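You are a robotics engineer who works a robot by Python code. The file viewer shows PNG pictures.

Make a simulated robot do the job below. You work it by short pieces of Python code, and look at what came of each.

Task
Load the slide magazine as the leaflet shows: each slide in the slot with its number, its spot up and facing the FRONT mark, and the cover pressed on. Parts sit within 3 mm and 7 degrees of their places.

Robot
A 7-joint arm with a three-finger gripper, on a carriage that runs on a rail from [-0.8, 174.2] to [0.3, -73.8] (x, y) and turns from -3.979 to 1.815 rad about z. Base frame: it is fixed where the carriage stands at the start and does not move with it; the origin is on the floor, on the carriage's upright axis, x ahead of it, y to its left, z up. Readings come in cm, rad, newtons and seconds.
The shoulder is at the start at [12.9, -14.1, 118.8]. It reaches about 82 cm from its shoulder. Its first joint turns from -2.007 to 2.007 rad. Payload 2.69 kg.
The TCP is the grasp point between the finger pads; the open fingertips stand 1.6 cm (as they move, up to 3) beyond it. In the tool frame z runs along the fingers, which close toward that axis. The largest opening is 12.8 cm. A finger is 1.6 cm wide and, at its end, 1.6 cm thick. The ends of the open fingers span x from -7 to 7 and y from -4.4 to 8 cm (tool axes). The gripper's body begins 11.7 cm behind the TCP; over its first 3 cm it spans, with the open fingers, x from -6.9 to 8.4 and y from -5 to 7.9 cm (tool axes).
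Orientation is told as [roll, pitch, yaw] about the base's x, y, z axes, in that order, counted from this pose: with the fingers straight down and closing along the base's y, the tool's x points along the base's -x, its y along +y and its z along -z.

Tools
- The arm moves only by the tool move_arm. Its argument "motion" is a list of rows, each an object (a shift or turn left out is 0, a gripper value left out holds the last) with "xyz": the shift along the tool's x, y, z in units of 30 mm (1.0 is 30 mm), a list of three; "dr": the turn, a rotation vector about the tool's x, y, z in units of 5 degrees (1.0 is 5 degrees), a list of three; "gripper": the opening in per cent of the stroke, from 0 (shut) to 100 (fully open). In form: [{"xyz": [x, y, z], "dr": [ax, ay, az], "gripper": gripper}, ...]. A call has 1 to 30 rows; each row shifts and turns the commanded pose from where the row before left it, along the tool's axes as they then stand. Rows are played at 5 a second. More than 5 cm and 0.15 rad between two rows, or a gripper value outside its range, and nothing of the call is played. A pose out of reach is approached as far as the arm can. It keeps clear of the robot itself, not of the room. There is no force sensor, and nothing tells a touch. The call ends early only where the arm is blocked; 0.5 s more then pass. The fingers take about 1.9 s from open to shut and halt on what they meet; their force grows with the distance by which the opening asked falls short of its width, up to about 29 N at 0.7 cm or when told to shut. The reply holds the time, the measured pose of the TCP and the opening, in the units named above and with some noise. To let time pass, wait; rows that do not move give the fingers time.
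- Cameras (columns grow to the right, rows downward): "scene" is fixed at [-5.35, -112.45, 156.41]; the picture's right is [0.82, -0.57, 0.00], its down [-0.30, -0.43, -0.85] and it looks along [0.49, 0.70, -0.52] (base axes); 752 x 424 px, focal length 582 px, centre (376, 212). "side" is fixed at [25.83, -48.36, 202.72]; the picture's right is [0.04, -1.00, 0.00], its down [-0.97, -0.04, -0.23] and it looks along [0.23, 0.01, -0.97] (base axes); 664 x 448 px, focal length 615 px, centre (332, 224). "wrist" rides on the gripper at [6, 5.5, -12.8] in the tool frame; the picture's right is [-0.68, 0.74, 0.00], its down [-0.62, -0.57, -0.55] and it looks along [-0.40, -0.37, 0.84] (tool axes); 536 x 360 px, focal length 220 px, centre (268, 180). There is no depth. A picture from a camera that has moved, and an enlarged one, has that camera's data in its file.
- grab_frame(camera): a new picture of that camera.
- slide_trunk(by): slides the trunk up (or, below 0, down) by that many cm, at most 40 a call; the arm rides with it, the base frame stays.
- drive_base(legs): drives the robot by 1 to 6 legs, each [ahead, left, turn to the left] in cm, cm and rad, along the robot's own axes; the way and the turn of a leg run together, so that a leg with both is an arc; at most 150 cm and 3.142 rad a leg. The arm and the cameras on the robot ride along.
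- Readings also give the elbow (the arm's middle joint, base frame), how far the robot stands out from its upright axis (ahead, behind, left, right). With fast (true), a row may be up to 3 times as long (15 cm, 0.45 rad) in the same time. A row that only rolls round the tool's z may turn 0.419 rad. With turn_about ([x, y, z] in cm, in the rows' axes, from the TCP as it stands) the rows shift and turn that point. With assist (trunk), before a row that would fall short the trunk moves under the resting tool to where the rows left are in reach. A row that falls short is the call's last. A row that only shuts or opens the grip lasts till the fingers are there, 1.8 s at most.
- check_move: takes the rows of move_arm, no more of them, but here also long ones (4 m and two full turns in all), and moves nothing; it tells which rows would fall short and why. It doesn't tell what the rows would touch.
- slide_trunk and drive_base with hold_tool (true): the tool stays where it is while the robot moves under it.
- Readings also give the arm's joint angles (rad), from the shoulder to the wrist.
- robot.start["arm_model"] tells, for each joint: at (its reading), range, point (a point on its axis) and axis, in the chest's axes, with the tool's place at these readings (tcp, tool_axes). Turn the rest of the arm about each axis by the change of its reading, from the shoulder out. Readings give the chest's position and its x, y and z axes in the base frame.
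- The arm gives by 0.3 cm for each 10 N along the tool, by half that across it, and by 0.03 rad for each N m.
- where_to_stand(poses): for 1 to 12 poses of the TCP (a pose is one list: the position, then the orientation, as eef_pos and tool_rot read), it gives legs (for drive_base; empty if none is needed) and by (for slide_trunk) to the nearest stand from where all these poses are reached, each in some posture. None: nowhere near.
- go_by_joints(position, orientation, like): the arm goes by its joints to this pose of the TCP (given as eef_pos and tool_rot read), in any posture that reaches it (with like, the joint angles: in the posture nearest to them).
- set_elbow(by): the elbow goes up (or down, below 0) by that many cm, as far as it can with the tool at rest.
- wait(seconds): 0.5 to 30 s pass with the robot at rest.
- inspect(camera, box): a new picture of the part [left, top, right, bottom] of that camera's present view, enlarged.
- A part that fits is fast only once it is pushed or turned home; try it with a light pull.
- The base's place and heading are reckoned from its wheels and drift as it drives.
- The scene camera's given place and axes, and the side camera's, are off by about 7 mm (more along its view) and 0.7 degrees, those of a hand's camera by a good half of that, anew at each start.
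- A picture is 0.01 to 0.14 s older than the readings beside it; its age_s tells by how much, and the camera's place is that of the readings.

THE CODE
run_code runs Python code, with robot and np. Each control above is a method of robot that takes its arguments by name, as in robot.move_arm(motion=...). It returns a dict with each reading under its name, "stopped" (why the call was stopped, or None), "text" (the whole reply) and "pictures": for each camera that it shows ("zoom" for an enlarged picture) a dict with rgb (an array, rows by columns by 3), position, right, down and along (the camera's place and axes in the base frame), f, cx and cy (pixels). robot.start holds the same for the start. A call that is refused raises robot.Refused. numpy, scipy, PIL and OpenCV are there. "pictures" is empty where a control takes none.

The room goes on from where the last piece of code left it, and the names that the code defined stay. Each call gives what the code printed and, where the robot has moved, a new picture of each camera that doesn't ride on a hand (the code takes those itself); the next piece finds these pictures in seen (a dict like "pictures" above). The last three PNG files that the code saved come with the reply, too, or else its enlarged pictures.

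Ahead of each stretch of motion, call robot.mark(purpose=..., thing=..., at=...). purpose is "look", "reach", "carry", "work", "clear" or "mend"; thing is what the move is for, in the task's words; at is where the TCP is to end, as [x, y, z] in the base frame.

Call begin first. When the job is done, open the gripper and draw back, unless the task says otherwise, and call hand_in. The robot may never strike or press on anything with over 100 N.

Request:
begin()

```text
The code runs in /workdir/runs/start0.
clock: 0.0
eef_pos: [5.58, -42.34, 117.76]
tool_rot: [0.001, -0.001, 0.0]
opening: 12.78
joint angles: [1.115, 0.71, 0.084, 1.778, -0.445, 1.524, -2.271]
elbow: [11.39, -19.89, 149.21]
trunk travel left (down, up): [-82.5, 16.5]
robot x, y, heading: [0.11, 0.01, 0.001]
stands out: [21.9, 21.9, 195.3, 94.8]
chest position: [0.01, 0.12, 120.76]
chest axes: [[1.0, 0.0, 0.0], [0.0, 1.0, 0.0], [0.0, 0.0, 1.0]]
at 0 s; pictures: scene, side
```

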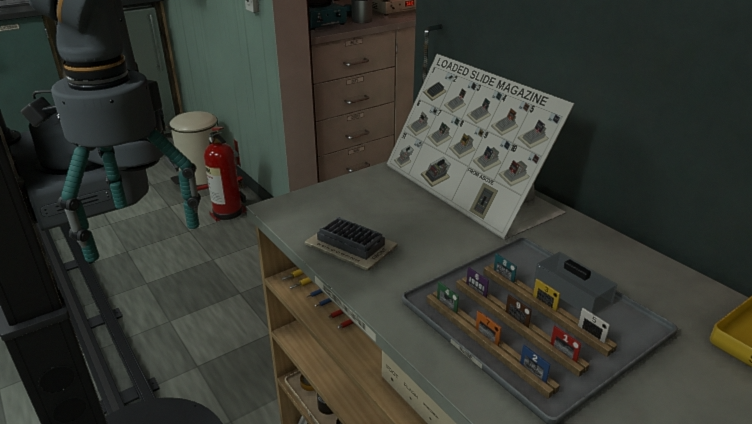

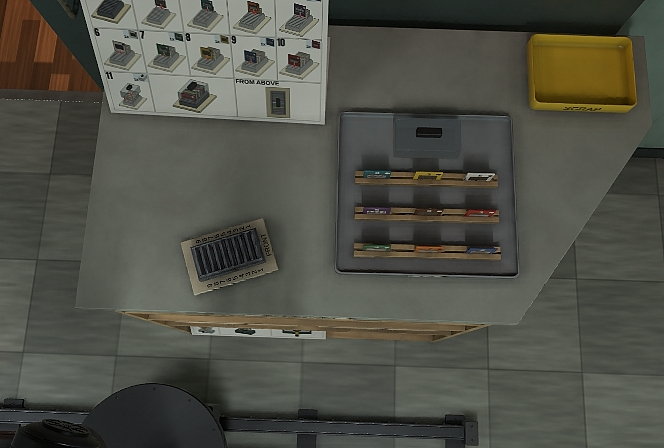

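```python
from PIL import Image
import cv2, json
print(robot.start.keys())
print(robot.start['arm_model'])
print(robot.start['text'])
def save(p,name,scale=1):
    im=Image.fromarray(p['rgb'].astype(np.uint8))
    if scale!=1: im=im.resize((int(im.width*scale),int(im.height*scale)),Image.LANCZOS)
    im.save(name)
def insp(cam,box,name,scale=1):
    r=robot.inspect(camera=cam,box=box)
    p=r['pictures']['zoom']
    save(p,name,scale)
    print(name,p['rgb'].shape,{k:np.round(v,4).tolist() for k,v in p.items() if k!='rgb'})
    return p
z1=insp('scene',[380,45,580,245],'leaf.png')
z2=insp('scene',[420,235,640,405],'tray.png')
z3=insp('side',[170,205,290,305],'mag.png')
```

```text
dict_keys(['stopped', 'text', 'clock', 'eef_pos', 'tool_rot', 'opening', 'joint angles', 'elbow', 'trunk travel left (down, up)', 'robot x, y, heading', 'stands out', 'chest position', 'chest axes', 'pictures', 'arm_model'])
{'at': [1.11457, 0.71017, 0.08308, 1.77779, -0.44488, 1.52297, -2.2698], 'range': [[-1.95477, 1.95477], [-2.35619, 2.35619], [-0.31416, 2.70526], [0.03491, 2.56563], [-2.86234, 2.86234], [-2.86234, 2.86234], [-3.00197, 3.00197]], 'point': [[6.0, 0.0, -10.0], [12.92, -14.09, -2.0], [12.92, -14.09, 0.0], [11.44, -19.79, 28.33], [9.39, -27.68, 29.56], [5.57, -42.38, 25.03], [5.57, -42.38, 18.03]], 'axis': [[0.0, 0.0, -1.0], [0.0, 0.0, -1.0], [0.9679, -0.2513, 0.0], [0.9679, -0.2513, 0.0], [-0.2408, -0.9275, -0.2861], [0.6629, -0.5571, -0.5002], [0.0, 0.0001, -1.0]], 'slides': [False, False, False, False, False, False, False], 'tcp': [5.57, -42.38, -2.97], 'tool_axes': [[-1.0, -0.0001, 0.0], [-0.0001, 1.0, 0.0001], [0.0, 0.0001, -1.0]]}
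clock: 0.0
eef_pos: [5.58, -42.34, 117.76]
tool_rot: [0.001, -0.001, 0.0]
opening: 12.78
joint angles: [1.115, 0.71, 0.084, 1.778, -0.445, 1.524, -2.271]
elbow: [11.39, -19.89, 149.21]
trunk travel left (down, up): [-82.5, 16.5]
robot x, y, heading: [0.11, 0.01, 0.001]
stands out: [21.9, 21.9, 195.3, 94.8]
chest position: [0.01, 0.12, 120.76]
chest axes: [[1.0, 0.0, 0.0], [0.0, 1.0, 0.0], [0.0, 0.0, 1.0]]
leaf.png (424, 752, 3) {'position': [-5.35, -112.45, 156.41], 'right': [0.8185, -0.5744, 0.0], 'down': [-0.2995, -0.4267, -0.8534], 'along': [0.4902, 0.6985, -0.5213], 'f': 1234.8, 'cx': 155.5, 'cy': 354.0, 'age_s': 0.037}
tray.png (424, 752, 3) {'position': [-5.35, -112.45, 156.41], 'right': [0.8185, -0.5744, 0.0], 'down': [-0.2995, -0.4267, -0.8534], 'along': [0.4902, 0.6985, -0.5213], 'f': 1452.7, 'cx': -8.1, 'cy': -57.4, 'age_s': 0.037}
mag.png (448, 664, 3) {'position': [25.83, -48.36, 202.72], 'right': [0.0395, -0.9992, 0.0], 'down': [-0.9716, -0.0384, -0.2335], 'along': [0.2333, 0.0092, -0.9724], 'f': 2757.1, 'cx': 789.0, 'cy': 85.1, 'age_s': 0.039}
at 0 s; pictures: leaf.png, tray.png, mag.png
```

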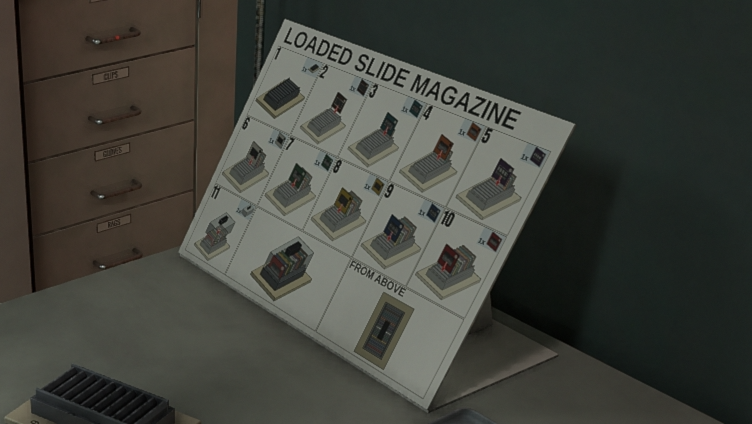

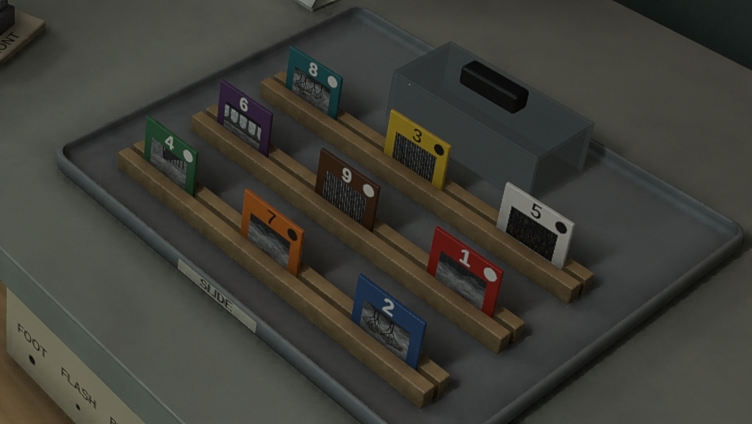

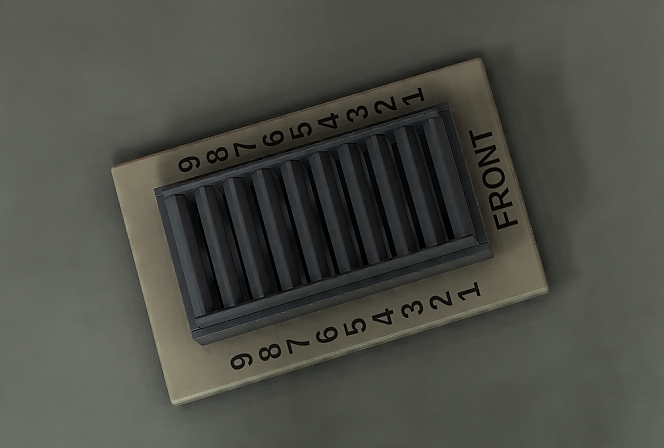

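```python
z=insp('side',[80,0,210,120],'l1.png',1.5)
z=insp('side',[200,0,330,120],'l2.png',1.5)
z=insp('scene',[405,65,555,145],'l3.png',1.5)
```

```text
l1.png (448, 664, 3) {'position': [25.83, -48.36, 202.72], 'right': [0.0395, -0.9992, 0.0], 'down': [-0.9716, -0.0384, -0.2335], 'along': [0.2333, 0.0092, -0.9724], 'f': 2297.6, 'cx': 1030.1, 'cy': 836.3, 'age_s': 0.039}
l2.png (448, 664, 3) {'position': [25.83, -48.36, 202.72], 'right': [0.0395, -0.9992, 0.0], 'down': [-0.9716, -0.0384, -0.2335], 'along': [0.2333, 0.0092, -0.9724], 'f': 2297.6, 'cx': 582.1, 'cy': 836.3, 'age_s': 0.039}
l3.png (424, 752, 3) {'position': [-5.35, -112.45, 156.41], 'right': [0.8185, -0.5744, 0.0], 'down': [-0.2995, -0.4267, -0.8534], 'along': [0.4902, 0.6985, -0.5213], 'f': 2920.1, 'cx': -145.4, 'cy': 748.4, 'age_s': 0.037}
at 0 s; pictures: l1.png, l2.png, l3.png
```

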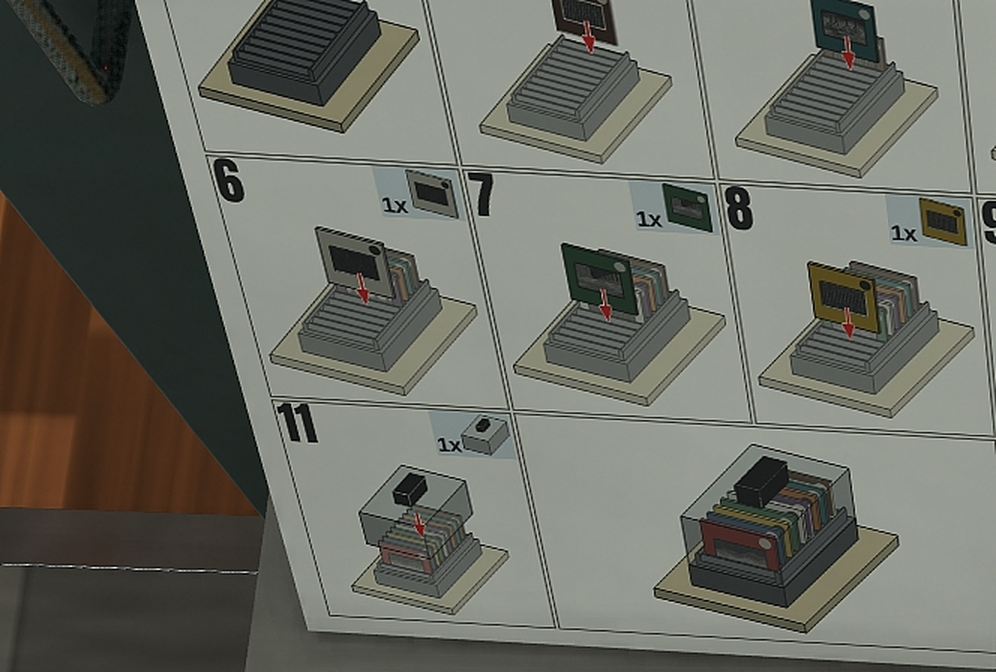

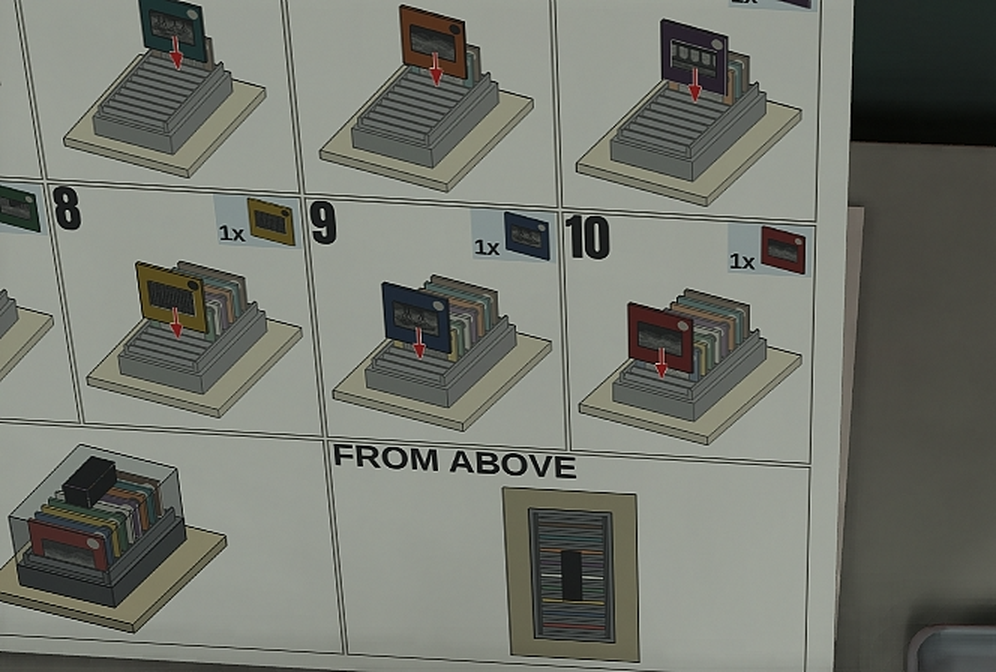

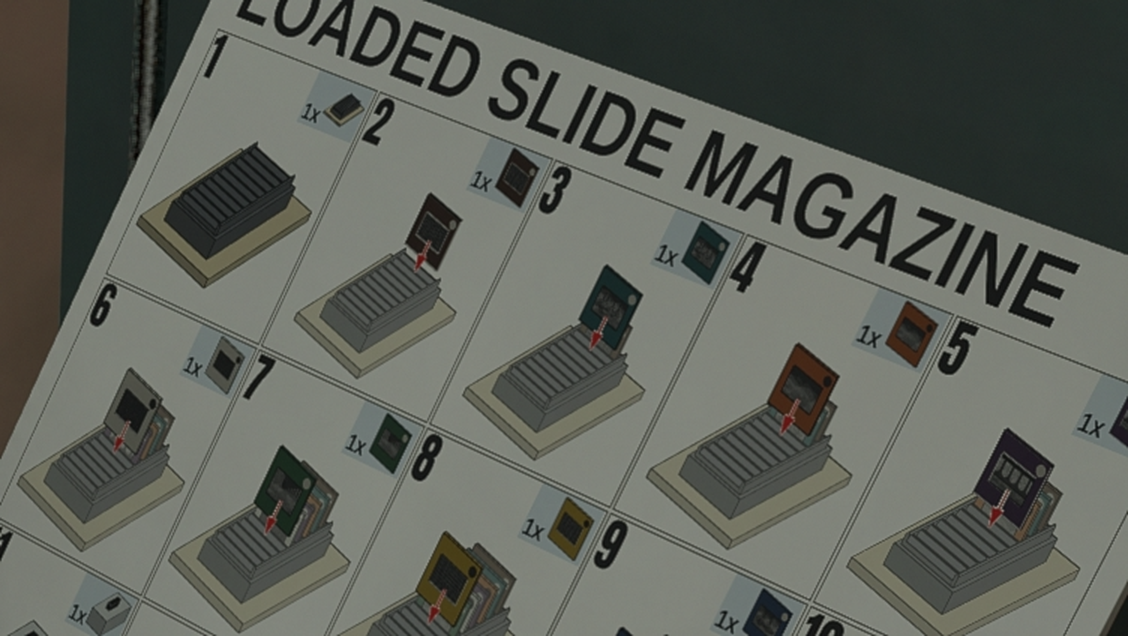

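```python
z=insp('scene',[390,110,550,200],'l4.png',1.5)
z=insp('side',[335,105,525,275],'t1.png',1.5)
z=insp('scene',[295,205,405,275],'m2.png',1.5)
```

```text
l4.png (424, 752, 3) {'position': [-5.35, -112.45, 156.41], 'right': [0.8185, -0.5744, 0.0], 'down': [-0.2995, -0.4267, -0.8534], 'along': [0.4902, 0.6985, -0.5213], 'f': 2737.6, 'cx': -65.8, 'cy': 479.9, 'age_s': 0.037}
t1.png (448, 664, 3) {'position': [25.83, -48.36, 202.72], 'right': [0.0395, -0.9992, 0.0], 'down': [-0.9716, -0.0384, -0.2335], 'along': [0.2333, 0.0092, -0.9724], 'f': 1621.9, 'cx': 73.7, 'cy': 313.6, 'age_s': 0.039}
m2.png (424, 752, 3) {'position': [-5.35, -112.45, 156.41], 'right': [0.8185, -0.5744, 0.0], 'down': [-0.2995, -0.4267, -0.8534], 'along': [0.4902, 0.6985, -0.5213], 'f': 3528.1, 'cx': 533.5, 'cy': 42.4, 'age_s': 0.037}
at 0 s; pictures: l4.png, t1.png, m2.png
```

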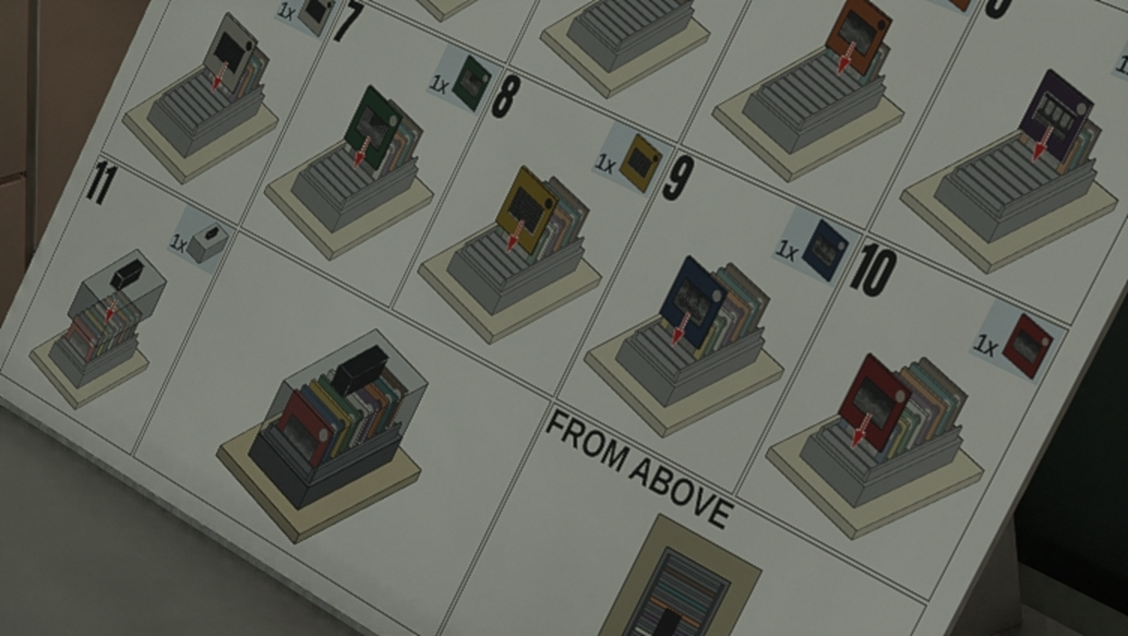

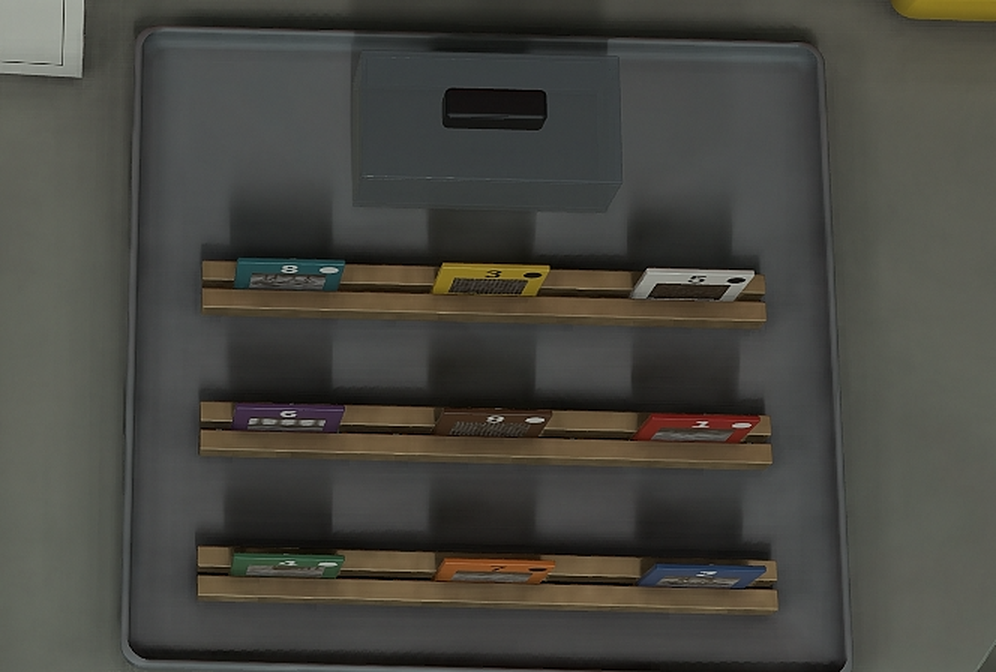

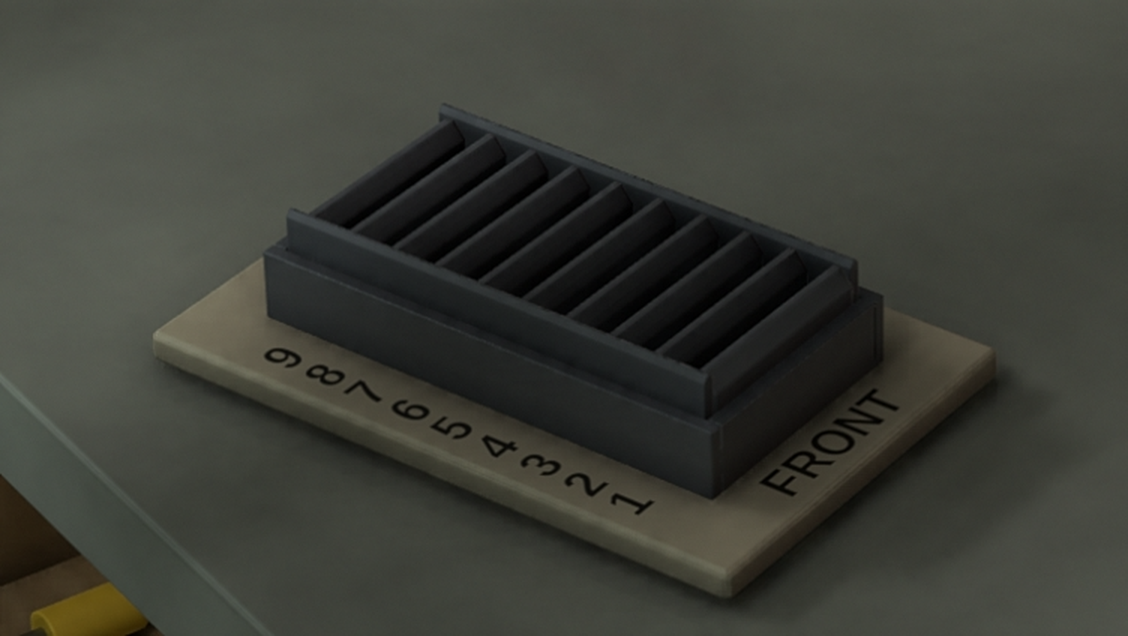

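```python
z=insp('scene',[20,70,240,280],'g1.png',1.5)
r=robot.grab_frame(camera='wrist'); w0=r['pictures']['wrist']; save(w0,'w0.png',2)
print({k:np.round(v,4).tolist() for k,v in w0.items() if k!='rgb'})
print(r['text'])
```

```text
g1.png (424, 752, 3) {'position': [-5.35, -112.45, 156.41], 'right': [0.8185, -0.5744, 0.0], 'down': [-0.2995, -0.4267, -0.8534], 'along': [0.4902, 0.6985, -0.5213], 'f': 1176.0, 'cx': 759.2, 'cy': 286.7, 'age_s': 0.037}
{'position': [-0.39, -36.87, 130.53], 'right': [0.677, 0.7359, -0.0001], 'down': [0.6152, -0.5659, 0.5488], 'along': [0.4038, -0.3716, -0.8359], 'f': 220.4, 'cx': 268.0, 'cy': 180.0, 'age_s': 0.041}
taken
at 0 s; pictures: g1.png, w0.png
```

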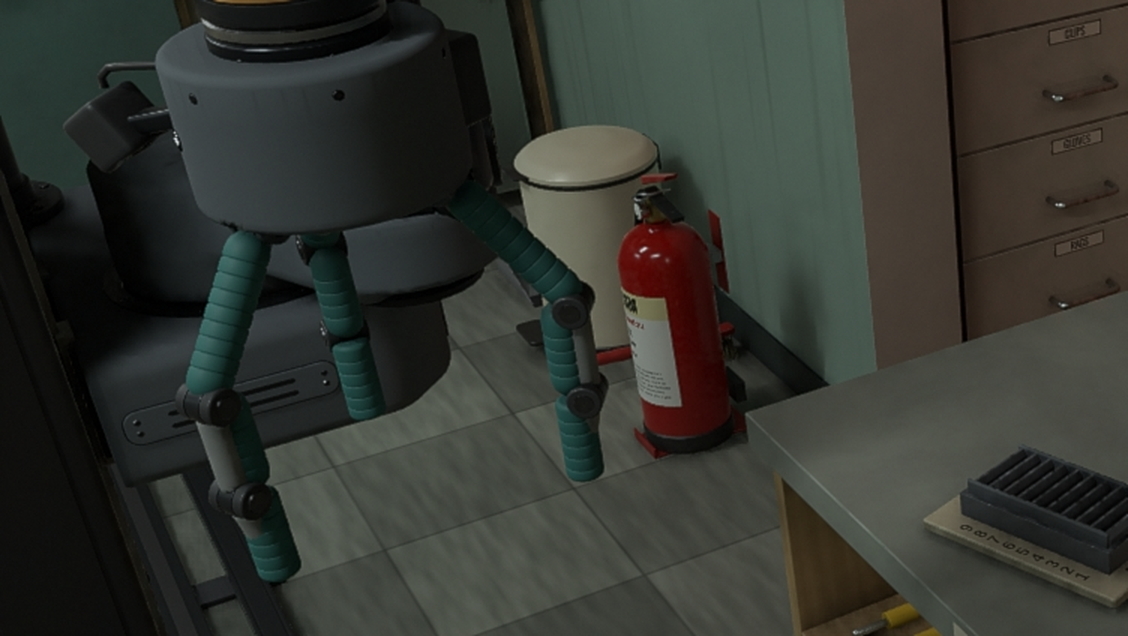

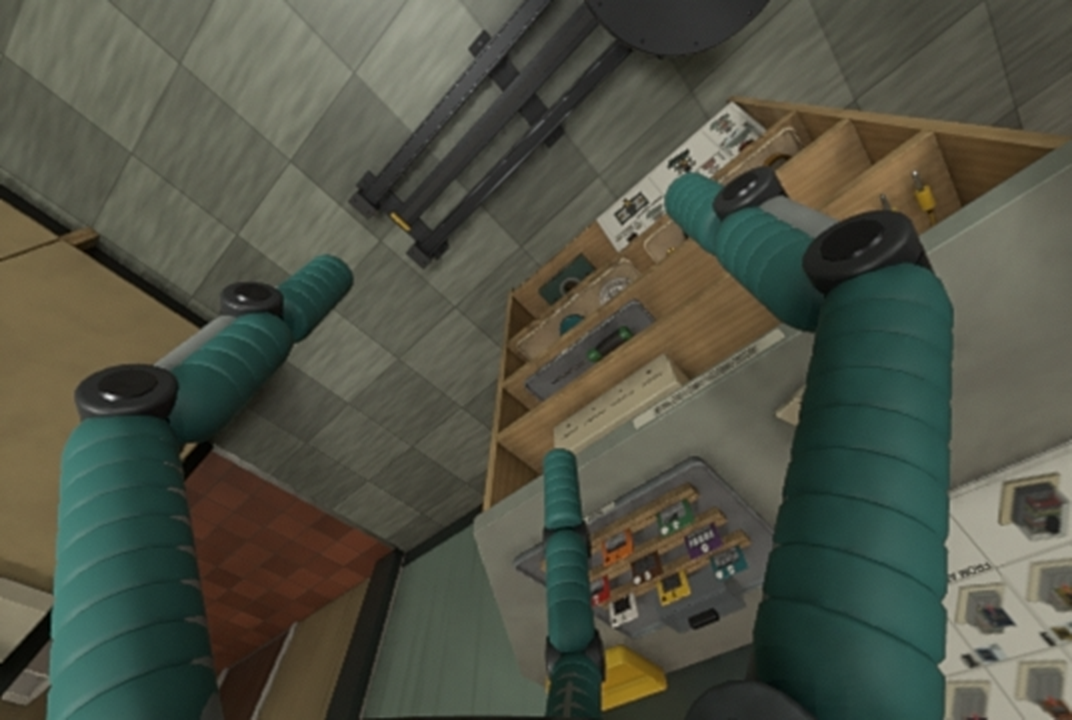

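```python
from scipy.spatial.transform import Rotation as Rot
from scipy.optimize import least_squares
np.set_printoptions(precision=3,suppress=True,linewidth=150)
def camR(p): return np.array([p['right'],p['down'],p['along']],float)
def proj(p,X):
    X=np.atleast_2d(X); c=(X-np.array(p['position']))@camR(p).T
    return np.stack([p['cx']+p['f']*c[:,0]/c[:,2],p['cy']+p['f']*c[:,1]/c[:,2]],1)
def ray(p,u,v):
    d=np.array([(u-p['cx'])/p['f'],(v-p['cy'])/p['f'],1])@camR(p); return np.array(p['position'],float),d/np.linalg.norm(d)
def tri(obs):
    A=np.zeros((3,3));b=np.zeros(3);rs=[]
    for p,u,v in obs:
        o,d=ray(p,u,v);M=np.eye(3)-np.outer(d,d);A+=M;b+=M@o;rs.append((o,M))
    X=np.linalg.solve(A,b);return X,[np.linalg.norm(M@(X-o)) for o,M in rs]
def onz(p,u,v,z):
    o,d=ray(p,u,v);return o+d*(z-o[2])/d[2]
def show(p,name,box=None,scale=2,gain=1.0,gamma=1.0,grid=0,pts=None,lines=None):
    a=p['rgb'].astype(np.float32)/255
    a=np.clip(a*gain,0,1)**gamma
    a=(a*255).astype(np.uint8)
    if box is None: box=[0,0,a.shape[1],a.shape[0]]
    l,t,r,b=[int(x) for x in box]; l=max(l,0);t=max(t,0);r=min(r,a.shape[1]);b=min(b,a.shape[0])
    a=cv2.resize(a[t:b,l:r],None,fx=scale,fy=scale,interpolation=cv2.INTER_CUBIC).copy()
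    f=lambda q:(int(round(((q[0]-l)*scale-0.5)*16)),int(round(((q[1]-t)*scale-0.5)*16)))
    if grid:
        for x in range((l//grid+1)*grid,r,grid):
            cv2.line(a,(int((x-l)*scale),0),(int((x-l)*scale),8),(255,255,0),1);cv2.putText(a,str(x),(int((x-l)*scale)+2,20),0,0.4,(255,255,0),1)
        for y in range((t//grid+1)*grid,b,grid):
            cv2.line(a,(0,int((y-t)*scale)),(8,int((y-t)*scale)),(255,255,0),1);cv2.putText(a,str(y),(10,int((y-t)*scale)+4),0,0.4,(255,255,0),1)
    if lines is not None:
        for L in lines:
            col=L[2] if len(L)>2 else (255,60,60)
            cv2.line(a,f(L[0]),f(L[1]),col,1,cv2.LINE_AA,4)
    if pts is not None:
        for q in pts: cv2.circle(a,f(q),40,(0,255,0),1,cv2.LINE_AA,4)
    Image.fromarray(a).save(name)
def zoom(cam,box,n=1):
    ps=[robot.inspect(camera=cam,box=box)['pictures']['zoom'] for i in range(n)]
    p=dict(ps[0]); p['rgb']=np.mean([q['rgb'].astype(np.float32) for q in ps],0); p['cam']=cam
    return p
mS=zoom('scene',[290,205,415,275],4); mT=zoom('side',[172,212,288,300],4)
show(mS,'a.png',scale=2,gain=2.2,gamma=0.8,grid=50); show(mT,'b.png',scale=2,gain=1.8,gamma=0.8,grid=50)
print(mS['f'],mS['cx'],mS['cy'],mT['f'],mT['cx'],mT['cy'])
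```

```text
3504.1 517.4 43.6 3133.1 851.3 61.1
at 0 s; pictures: a.png, b.png
```

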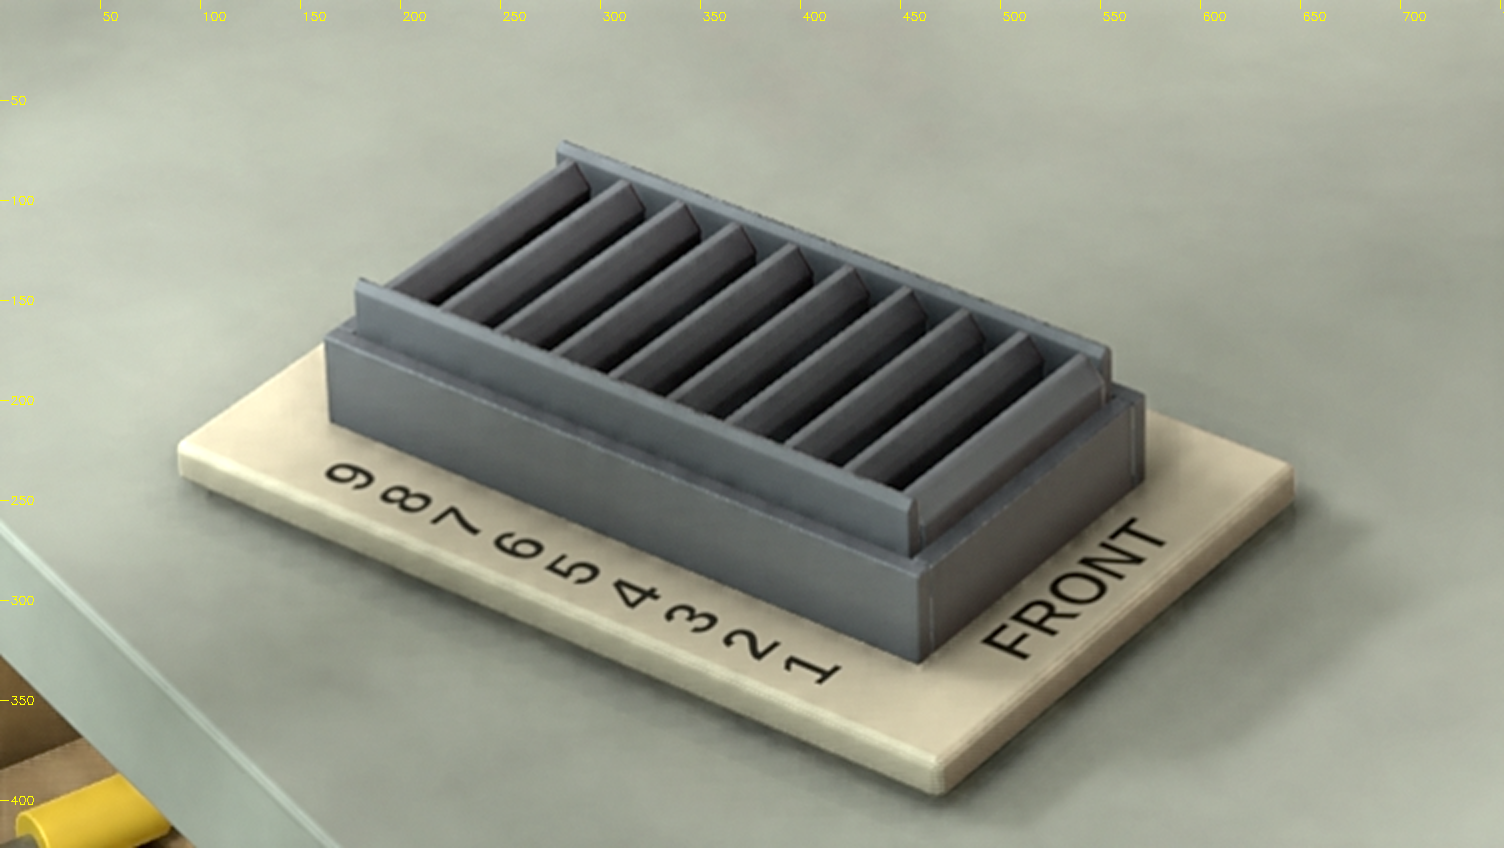

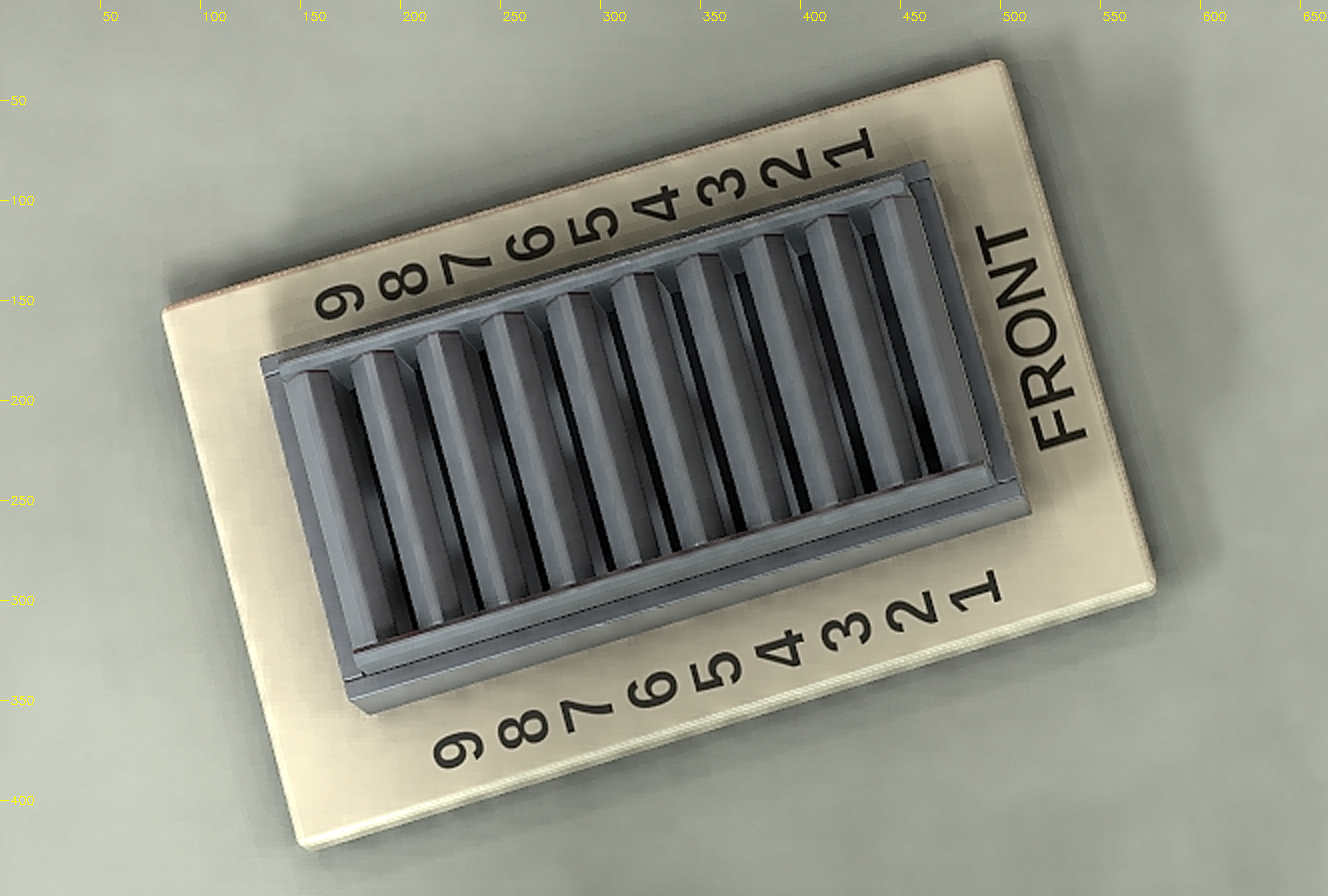

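```python
pairs={'plate rn':((180,445),(302,840)),'plate fn':((935,768),(1157,580)),'plate ff':((1293,468),(1000,58)),
'ledge rn':((325,338),(349,699)),'ledge fn':((920,572),(1023,495)),'ledge ff':((1144,395),(925,160)),'bot fn':((920,663),(1031,513)),'bot rn':((331,421),(369,715)),
'wall rn':((360,278),(355,652)),'wall fn':((914,489),(987,464)),'wall ff':((1108,347),(903,175)),'wall rf':((563,142),(280,361))}
for k,(a,b) in pairs.items():
    X,e=tri([(mS,a[0]/2,a[1]/2),(mT,b[0]/2,b[1]/2)]);print(k,X,np.round(e,2))
tS1=zoom('scene',[420,245,545,315],4); tS2=zoom('scene',[500,270,625,345],4); tS3=zoom('scene',[465,305,620,400],4)
show(tS1,'a.png',scale=2,gain=1.8,gamma=0.8,grid=50); show(tS2,'b.png',scale=2,gain=1.8,gamma=0.8,grid=50); show(tS3,'c.png',scale=2,gain=1.8,gamma=0.8,grid=50)
```

```text
plate rn [ 39.227 -22.532  88.574] [0.52 0.52]
plate fn [ 44.52 -37.83  88.8 ] [0.45 0.45]
plate ff [ 54.297 -34.302  88.738] [0.46 0.46]
ledge rn [ 41.59  -23.576  90.432] [0.53 0.53]
ledge fn [ 45.724 -35.537  90.793] [0.53 0.53]
ledge ff [ 51.865 -33.291  90.617] [0.48 0.48]
bot fn [ 45.721 -35.496  88.958] [0.54 0.54]
bot rn [ 41.562 -23.604  88.747] [0.55 0.55]
wall rn [ 42.245 -23.836  91.548] [0.48 0.48]
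wall fn [ 46.031 -34.981  91.984] [0.5 0.5]
wall ff [ 51.315 -33.043  91.662] [0.46 0.46]
wall rf [ 47.475 -21.974  91.448] [0.46 0.46]
at 0 s; pictures: a.png, b.png, c.png
```

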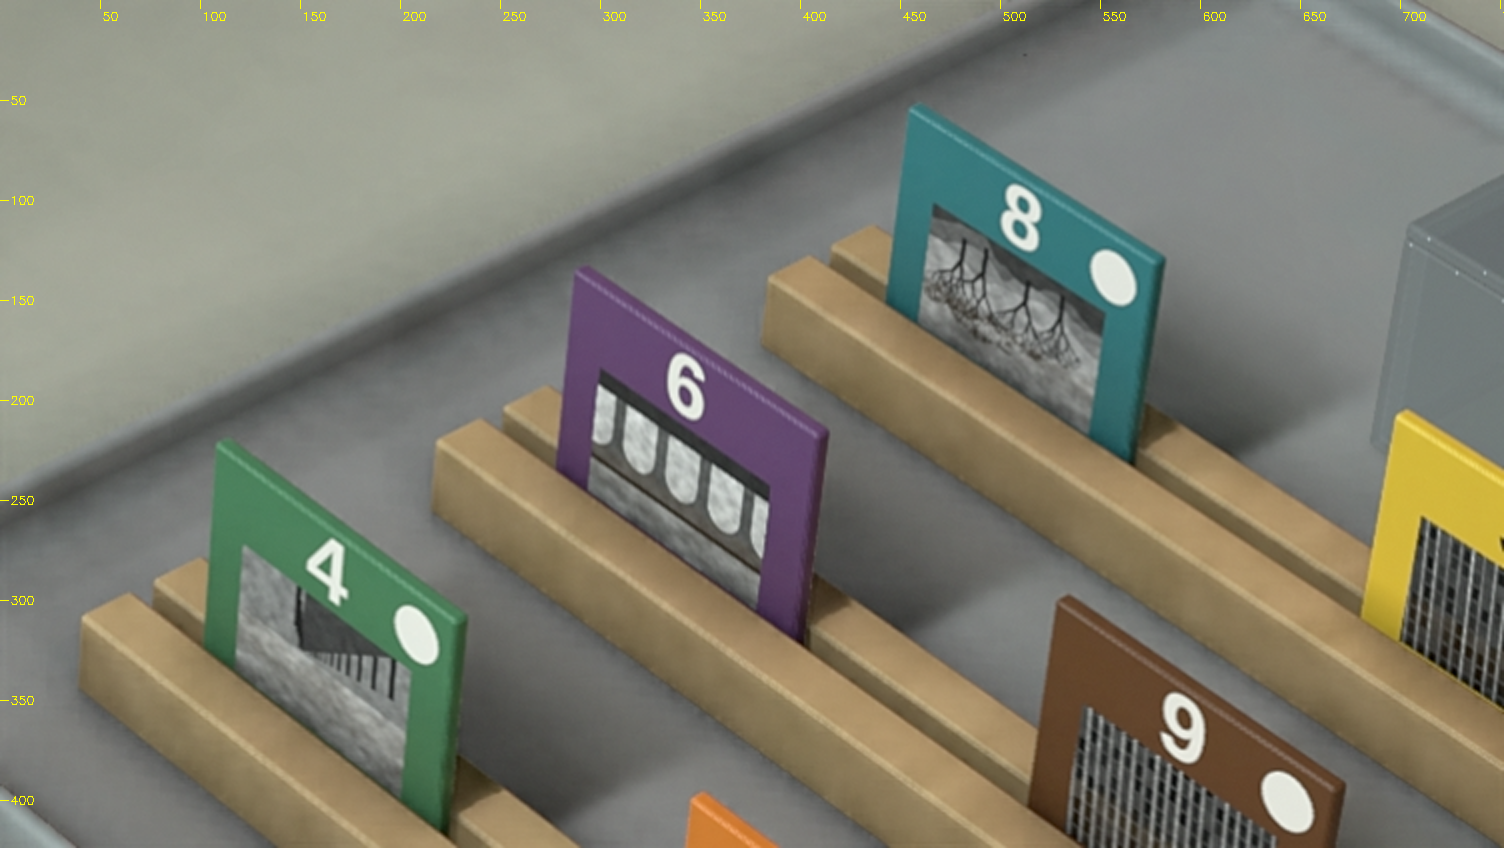

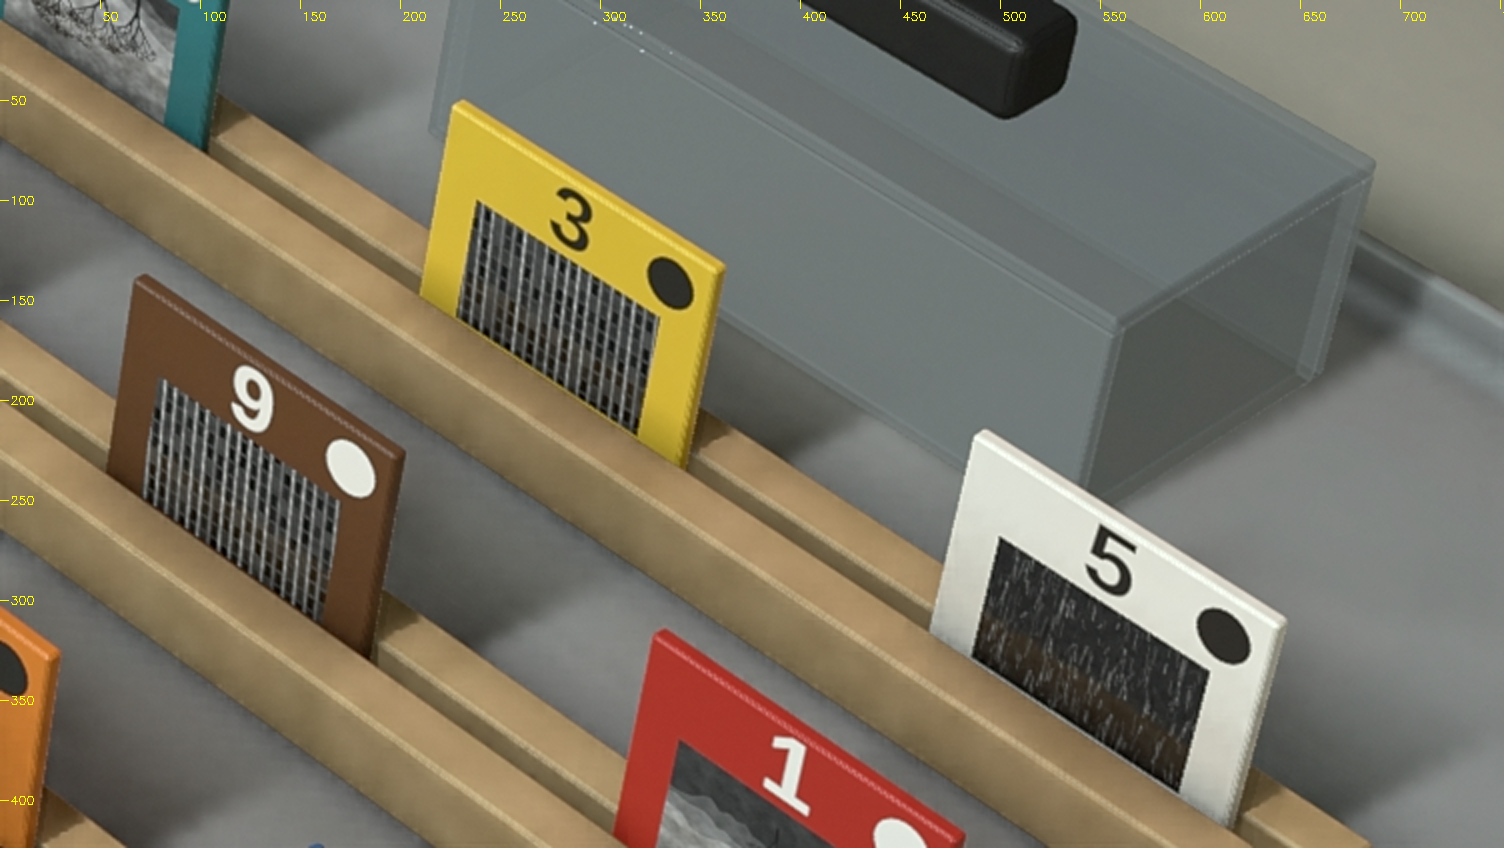

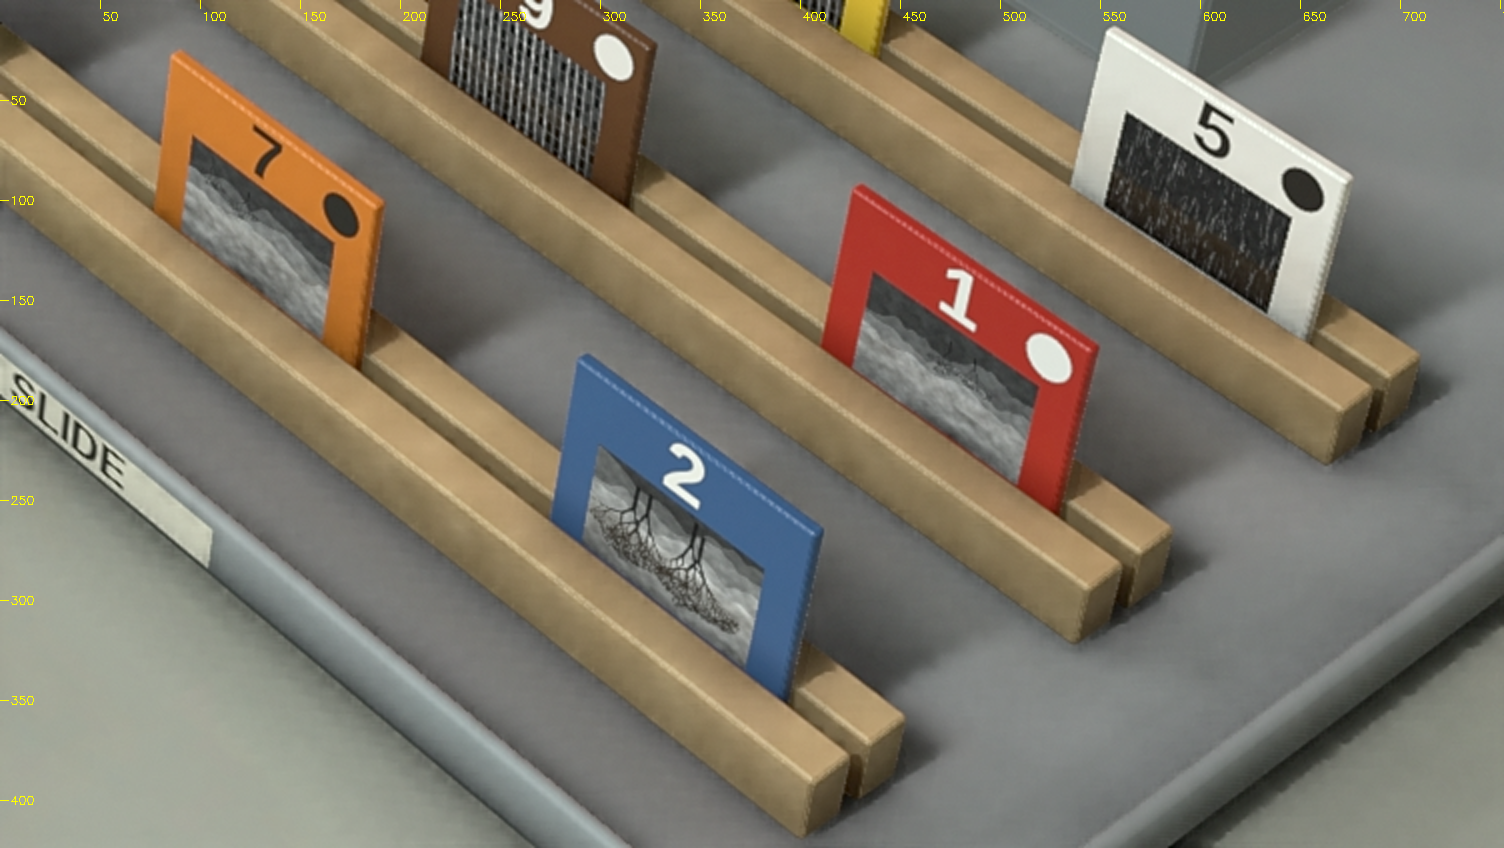

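```python
tT1=zoom('side',[345,162,455,262],4); tT2=zoom('side',[400,162,510,262],4); cT=zoom('side',[372,100,482,174],4); cS=zoom('scene',[515,243,640,313],4)
show(tT1,'a.png',box=[80,0,600,448],scale=2.5,gain=1.6,gamma=0.8,grid=50); show(tT2,'b.png',box=[80,0,600,448],scale=2.5,gain=1.6,gamma=0.8,grid=50); show(cT,'c.png',scale=2,gain=2.2,gamma=0.8,grid=50)
```

```text
at 0 s; pictures: a.png, b.png, c.png
```

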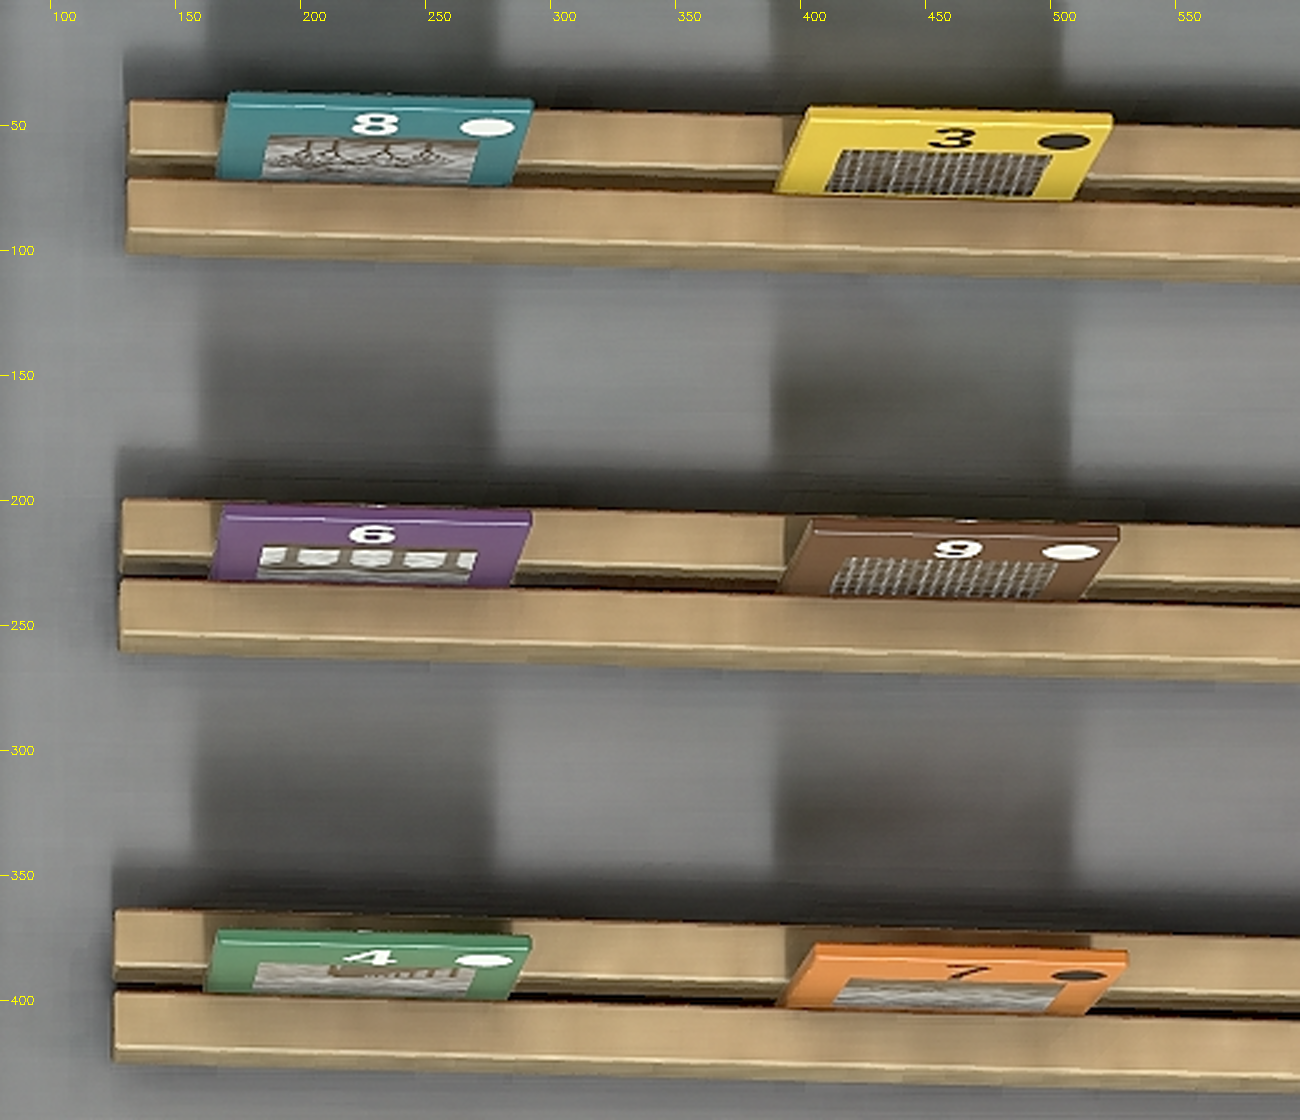

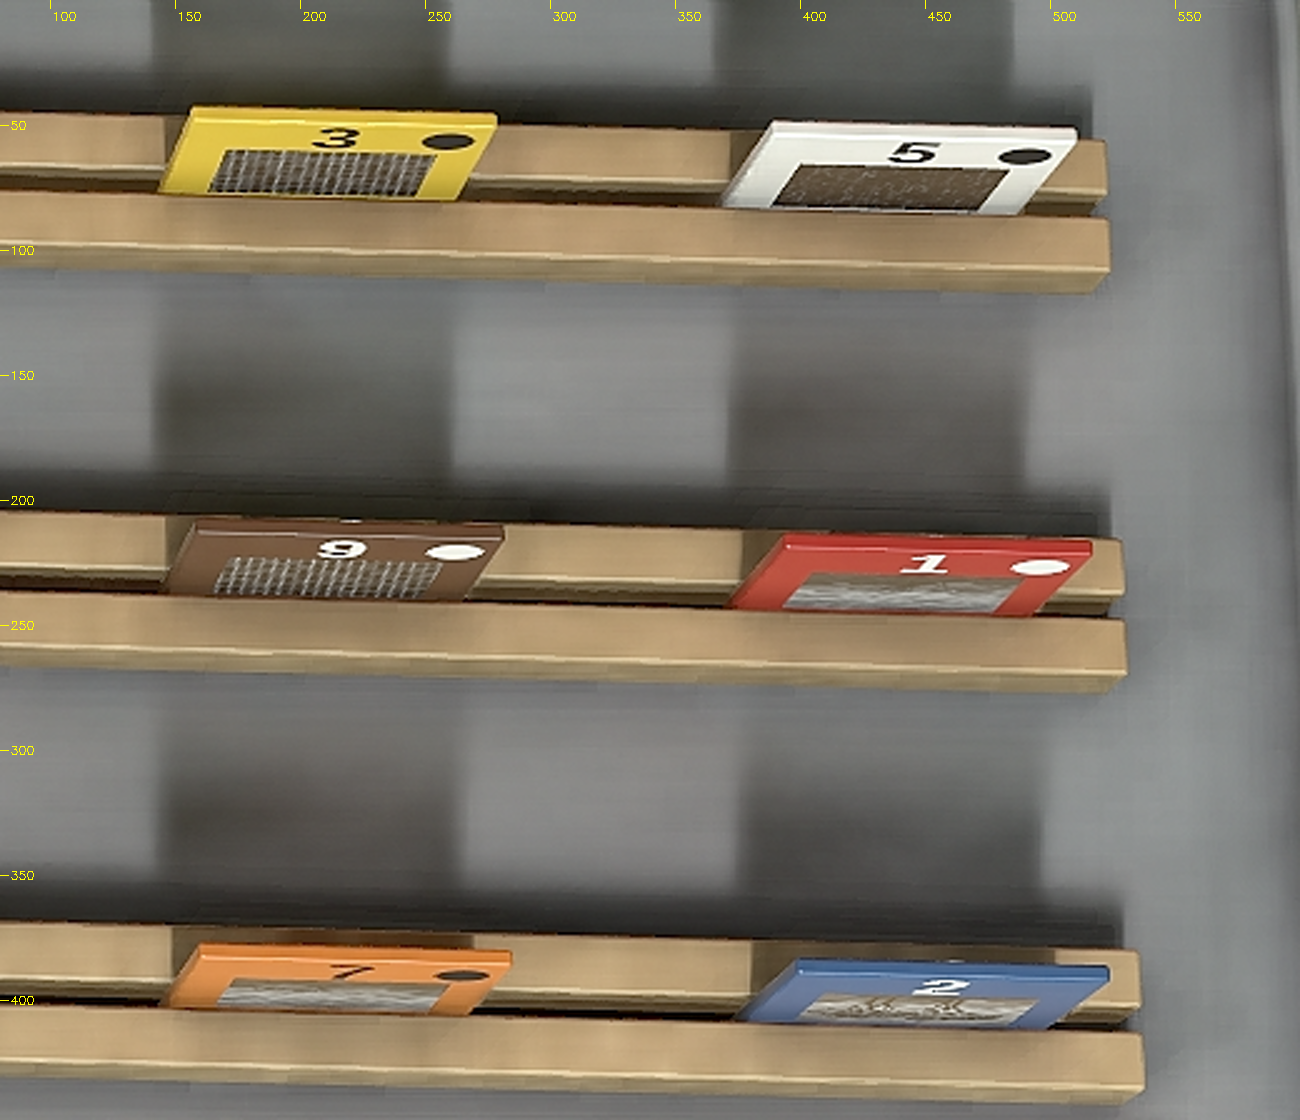

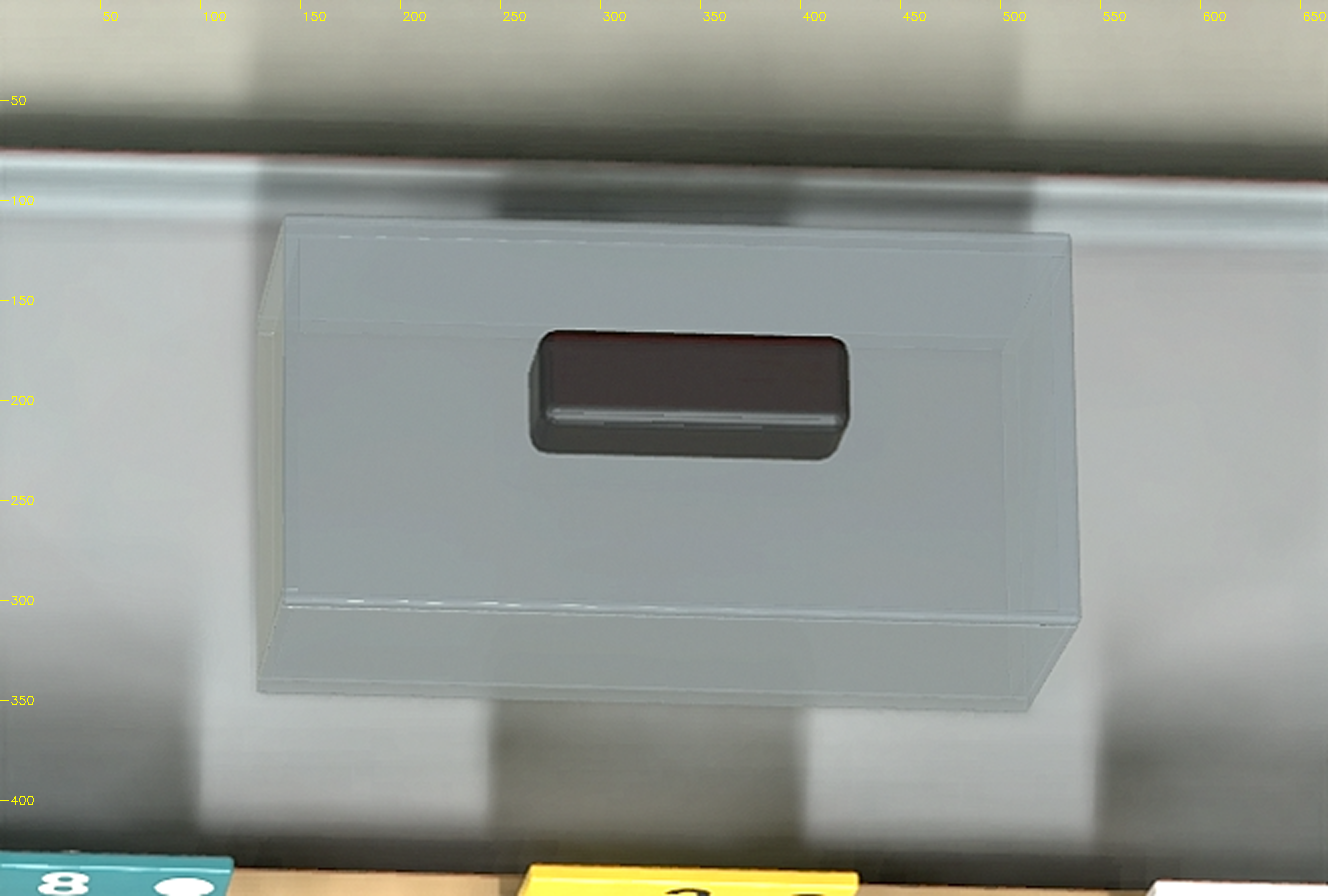

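```python
show(cS,'a.png',scale=2,gain=2.5,gamma=0.9,grid=50)
```

```text
at 0 s; pictures: a.png
```

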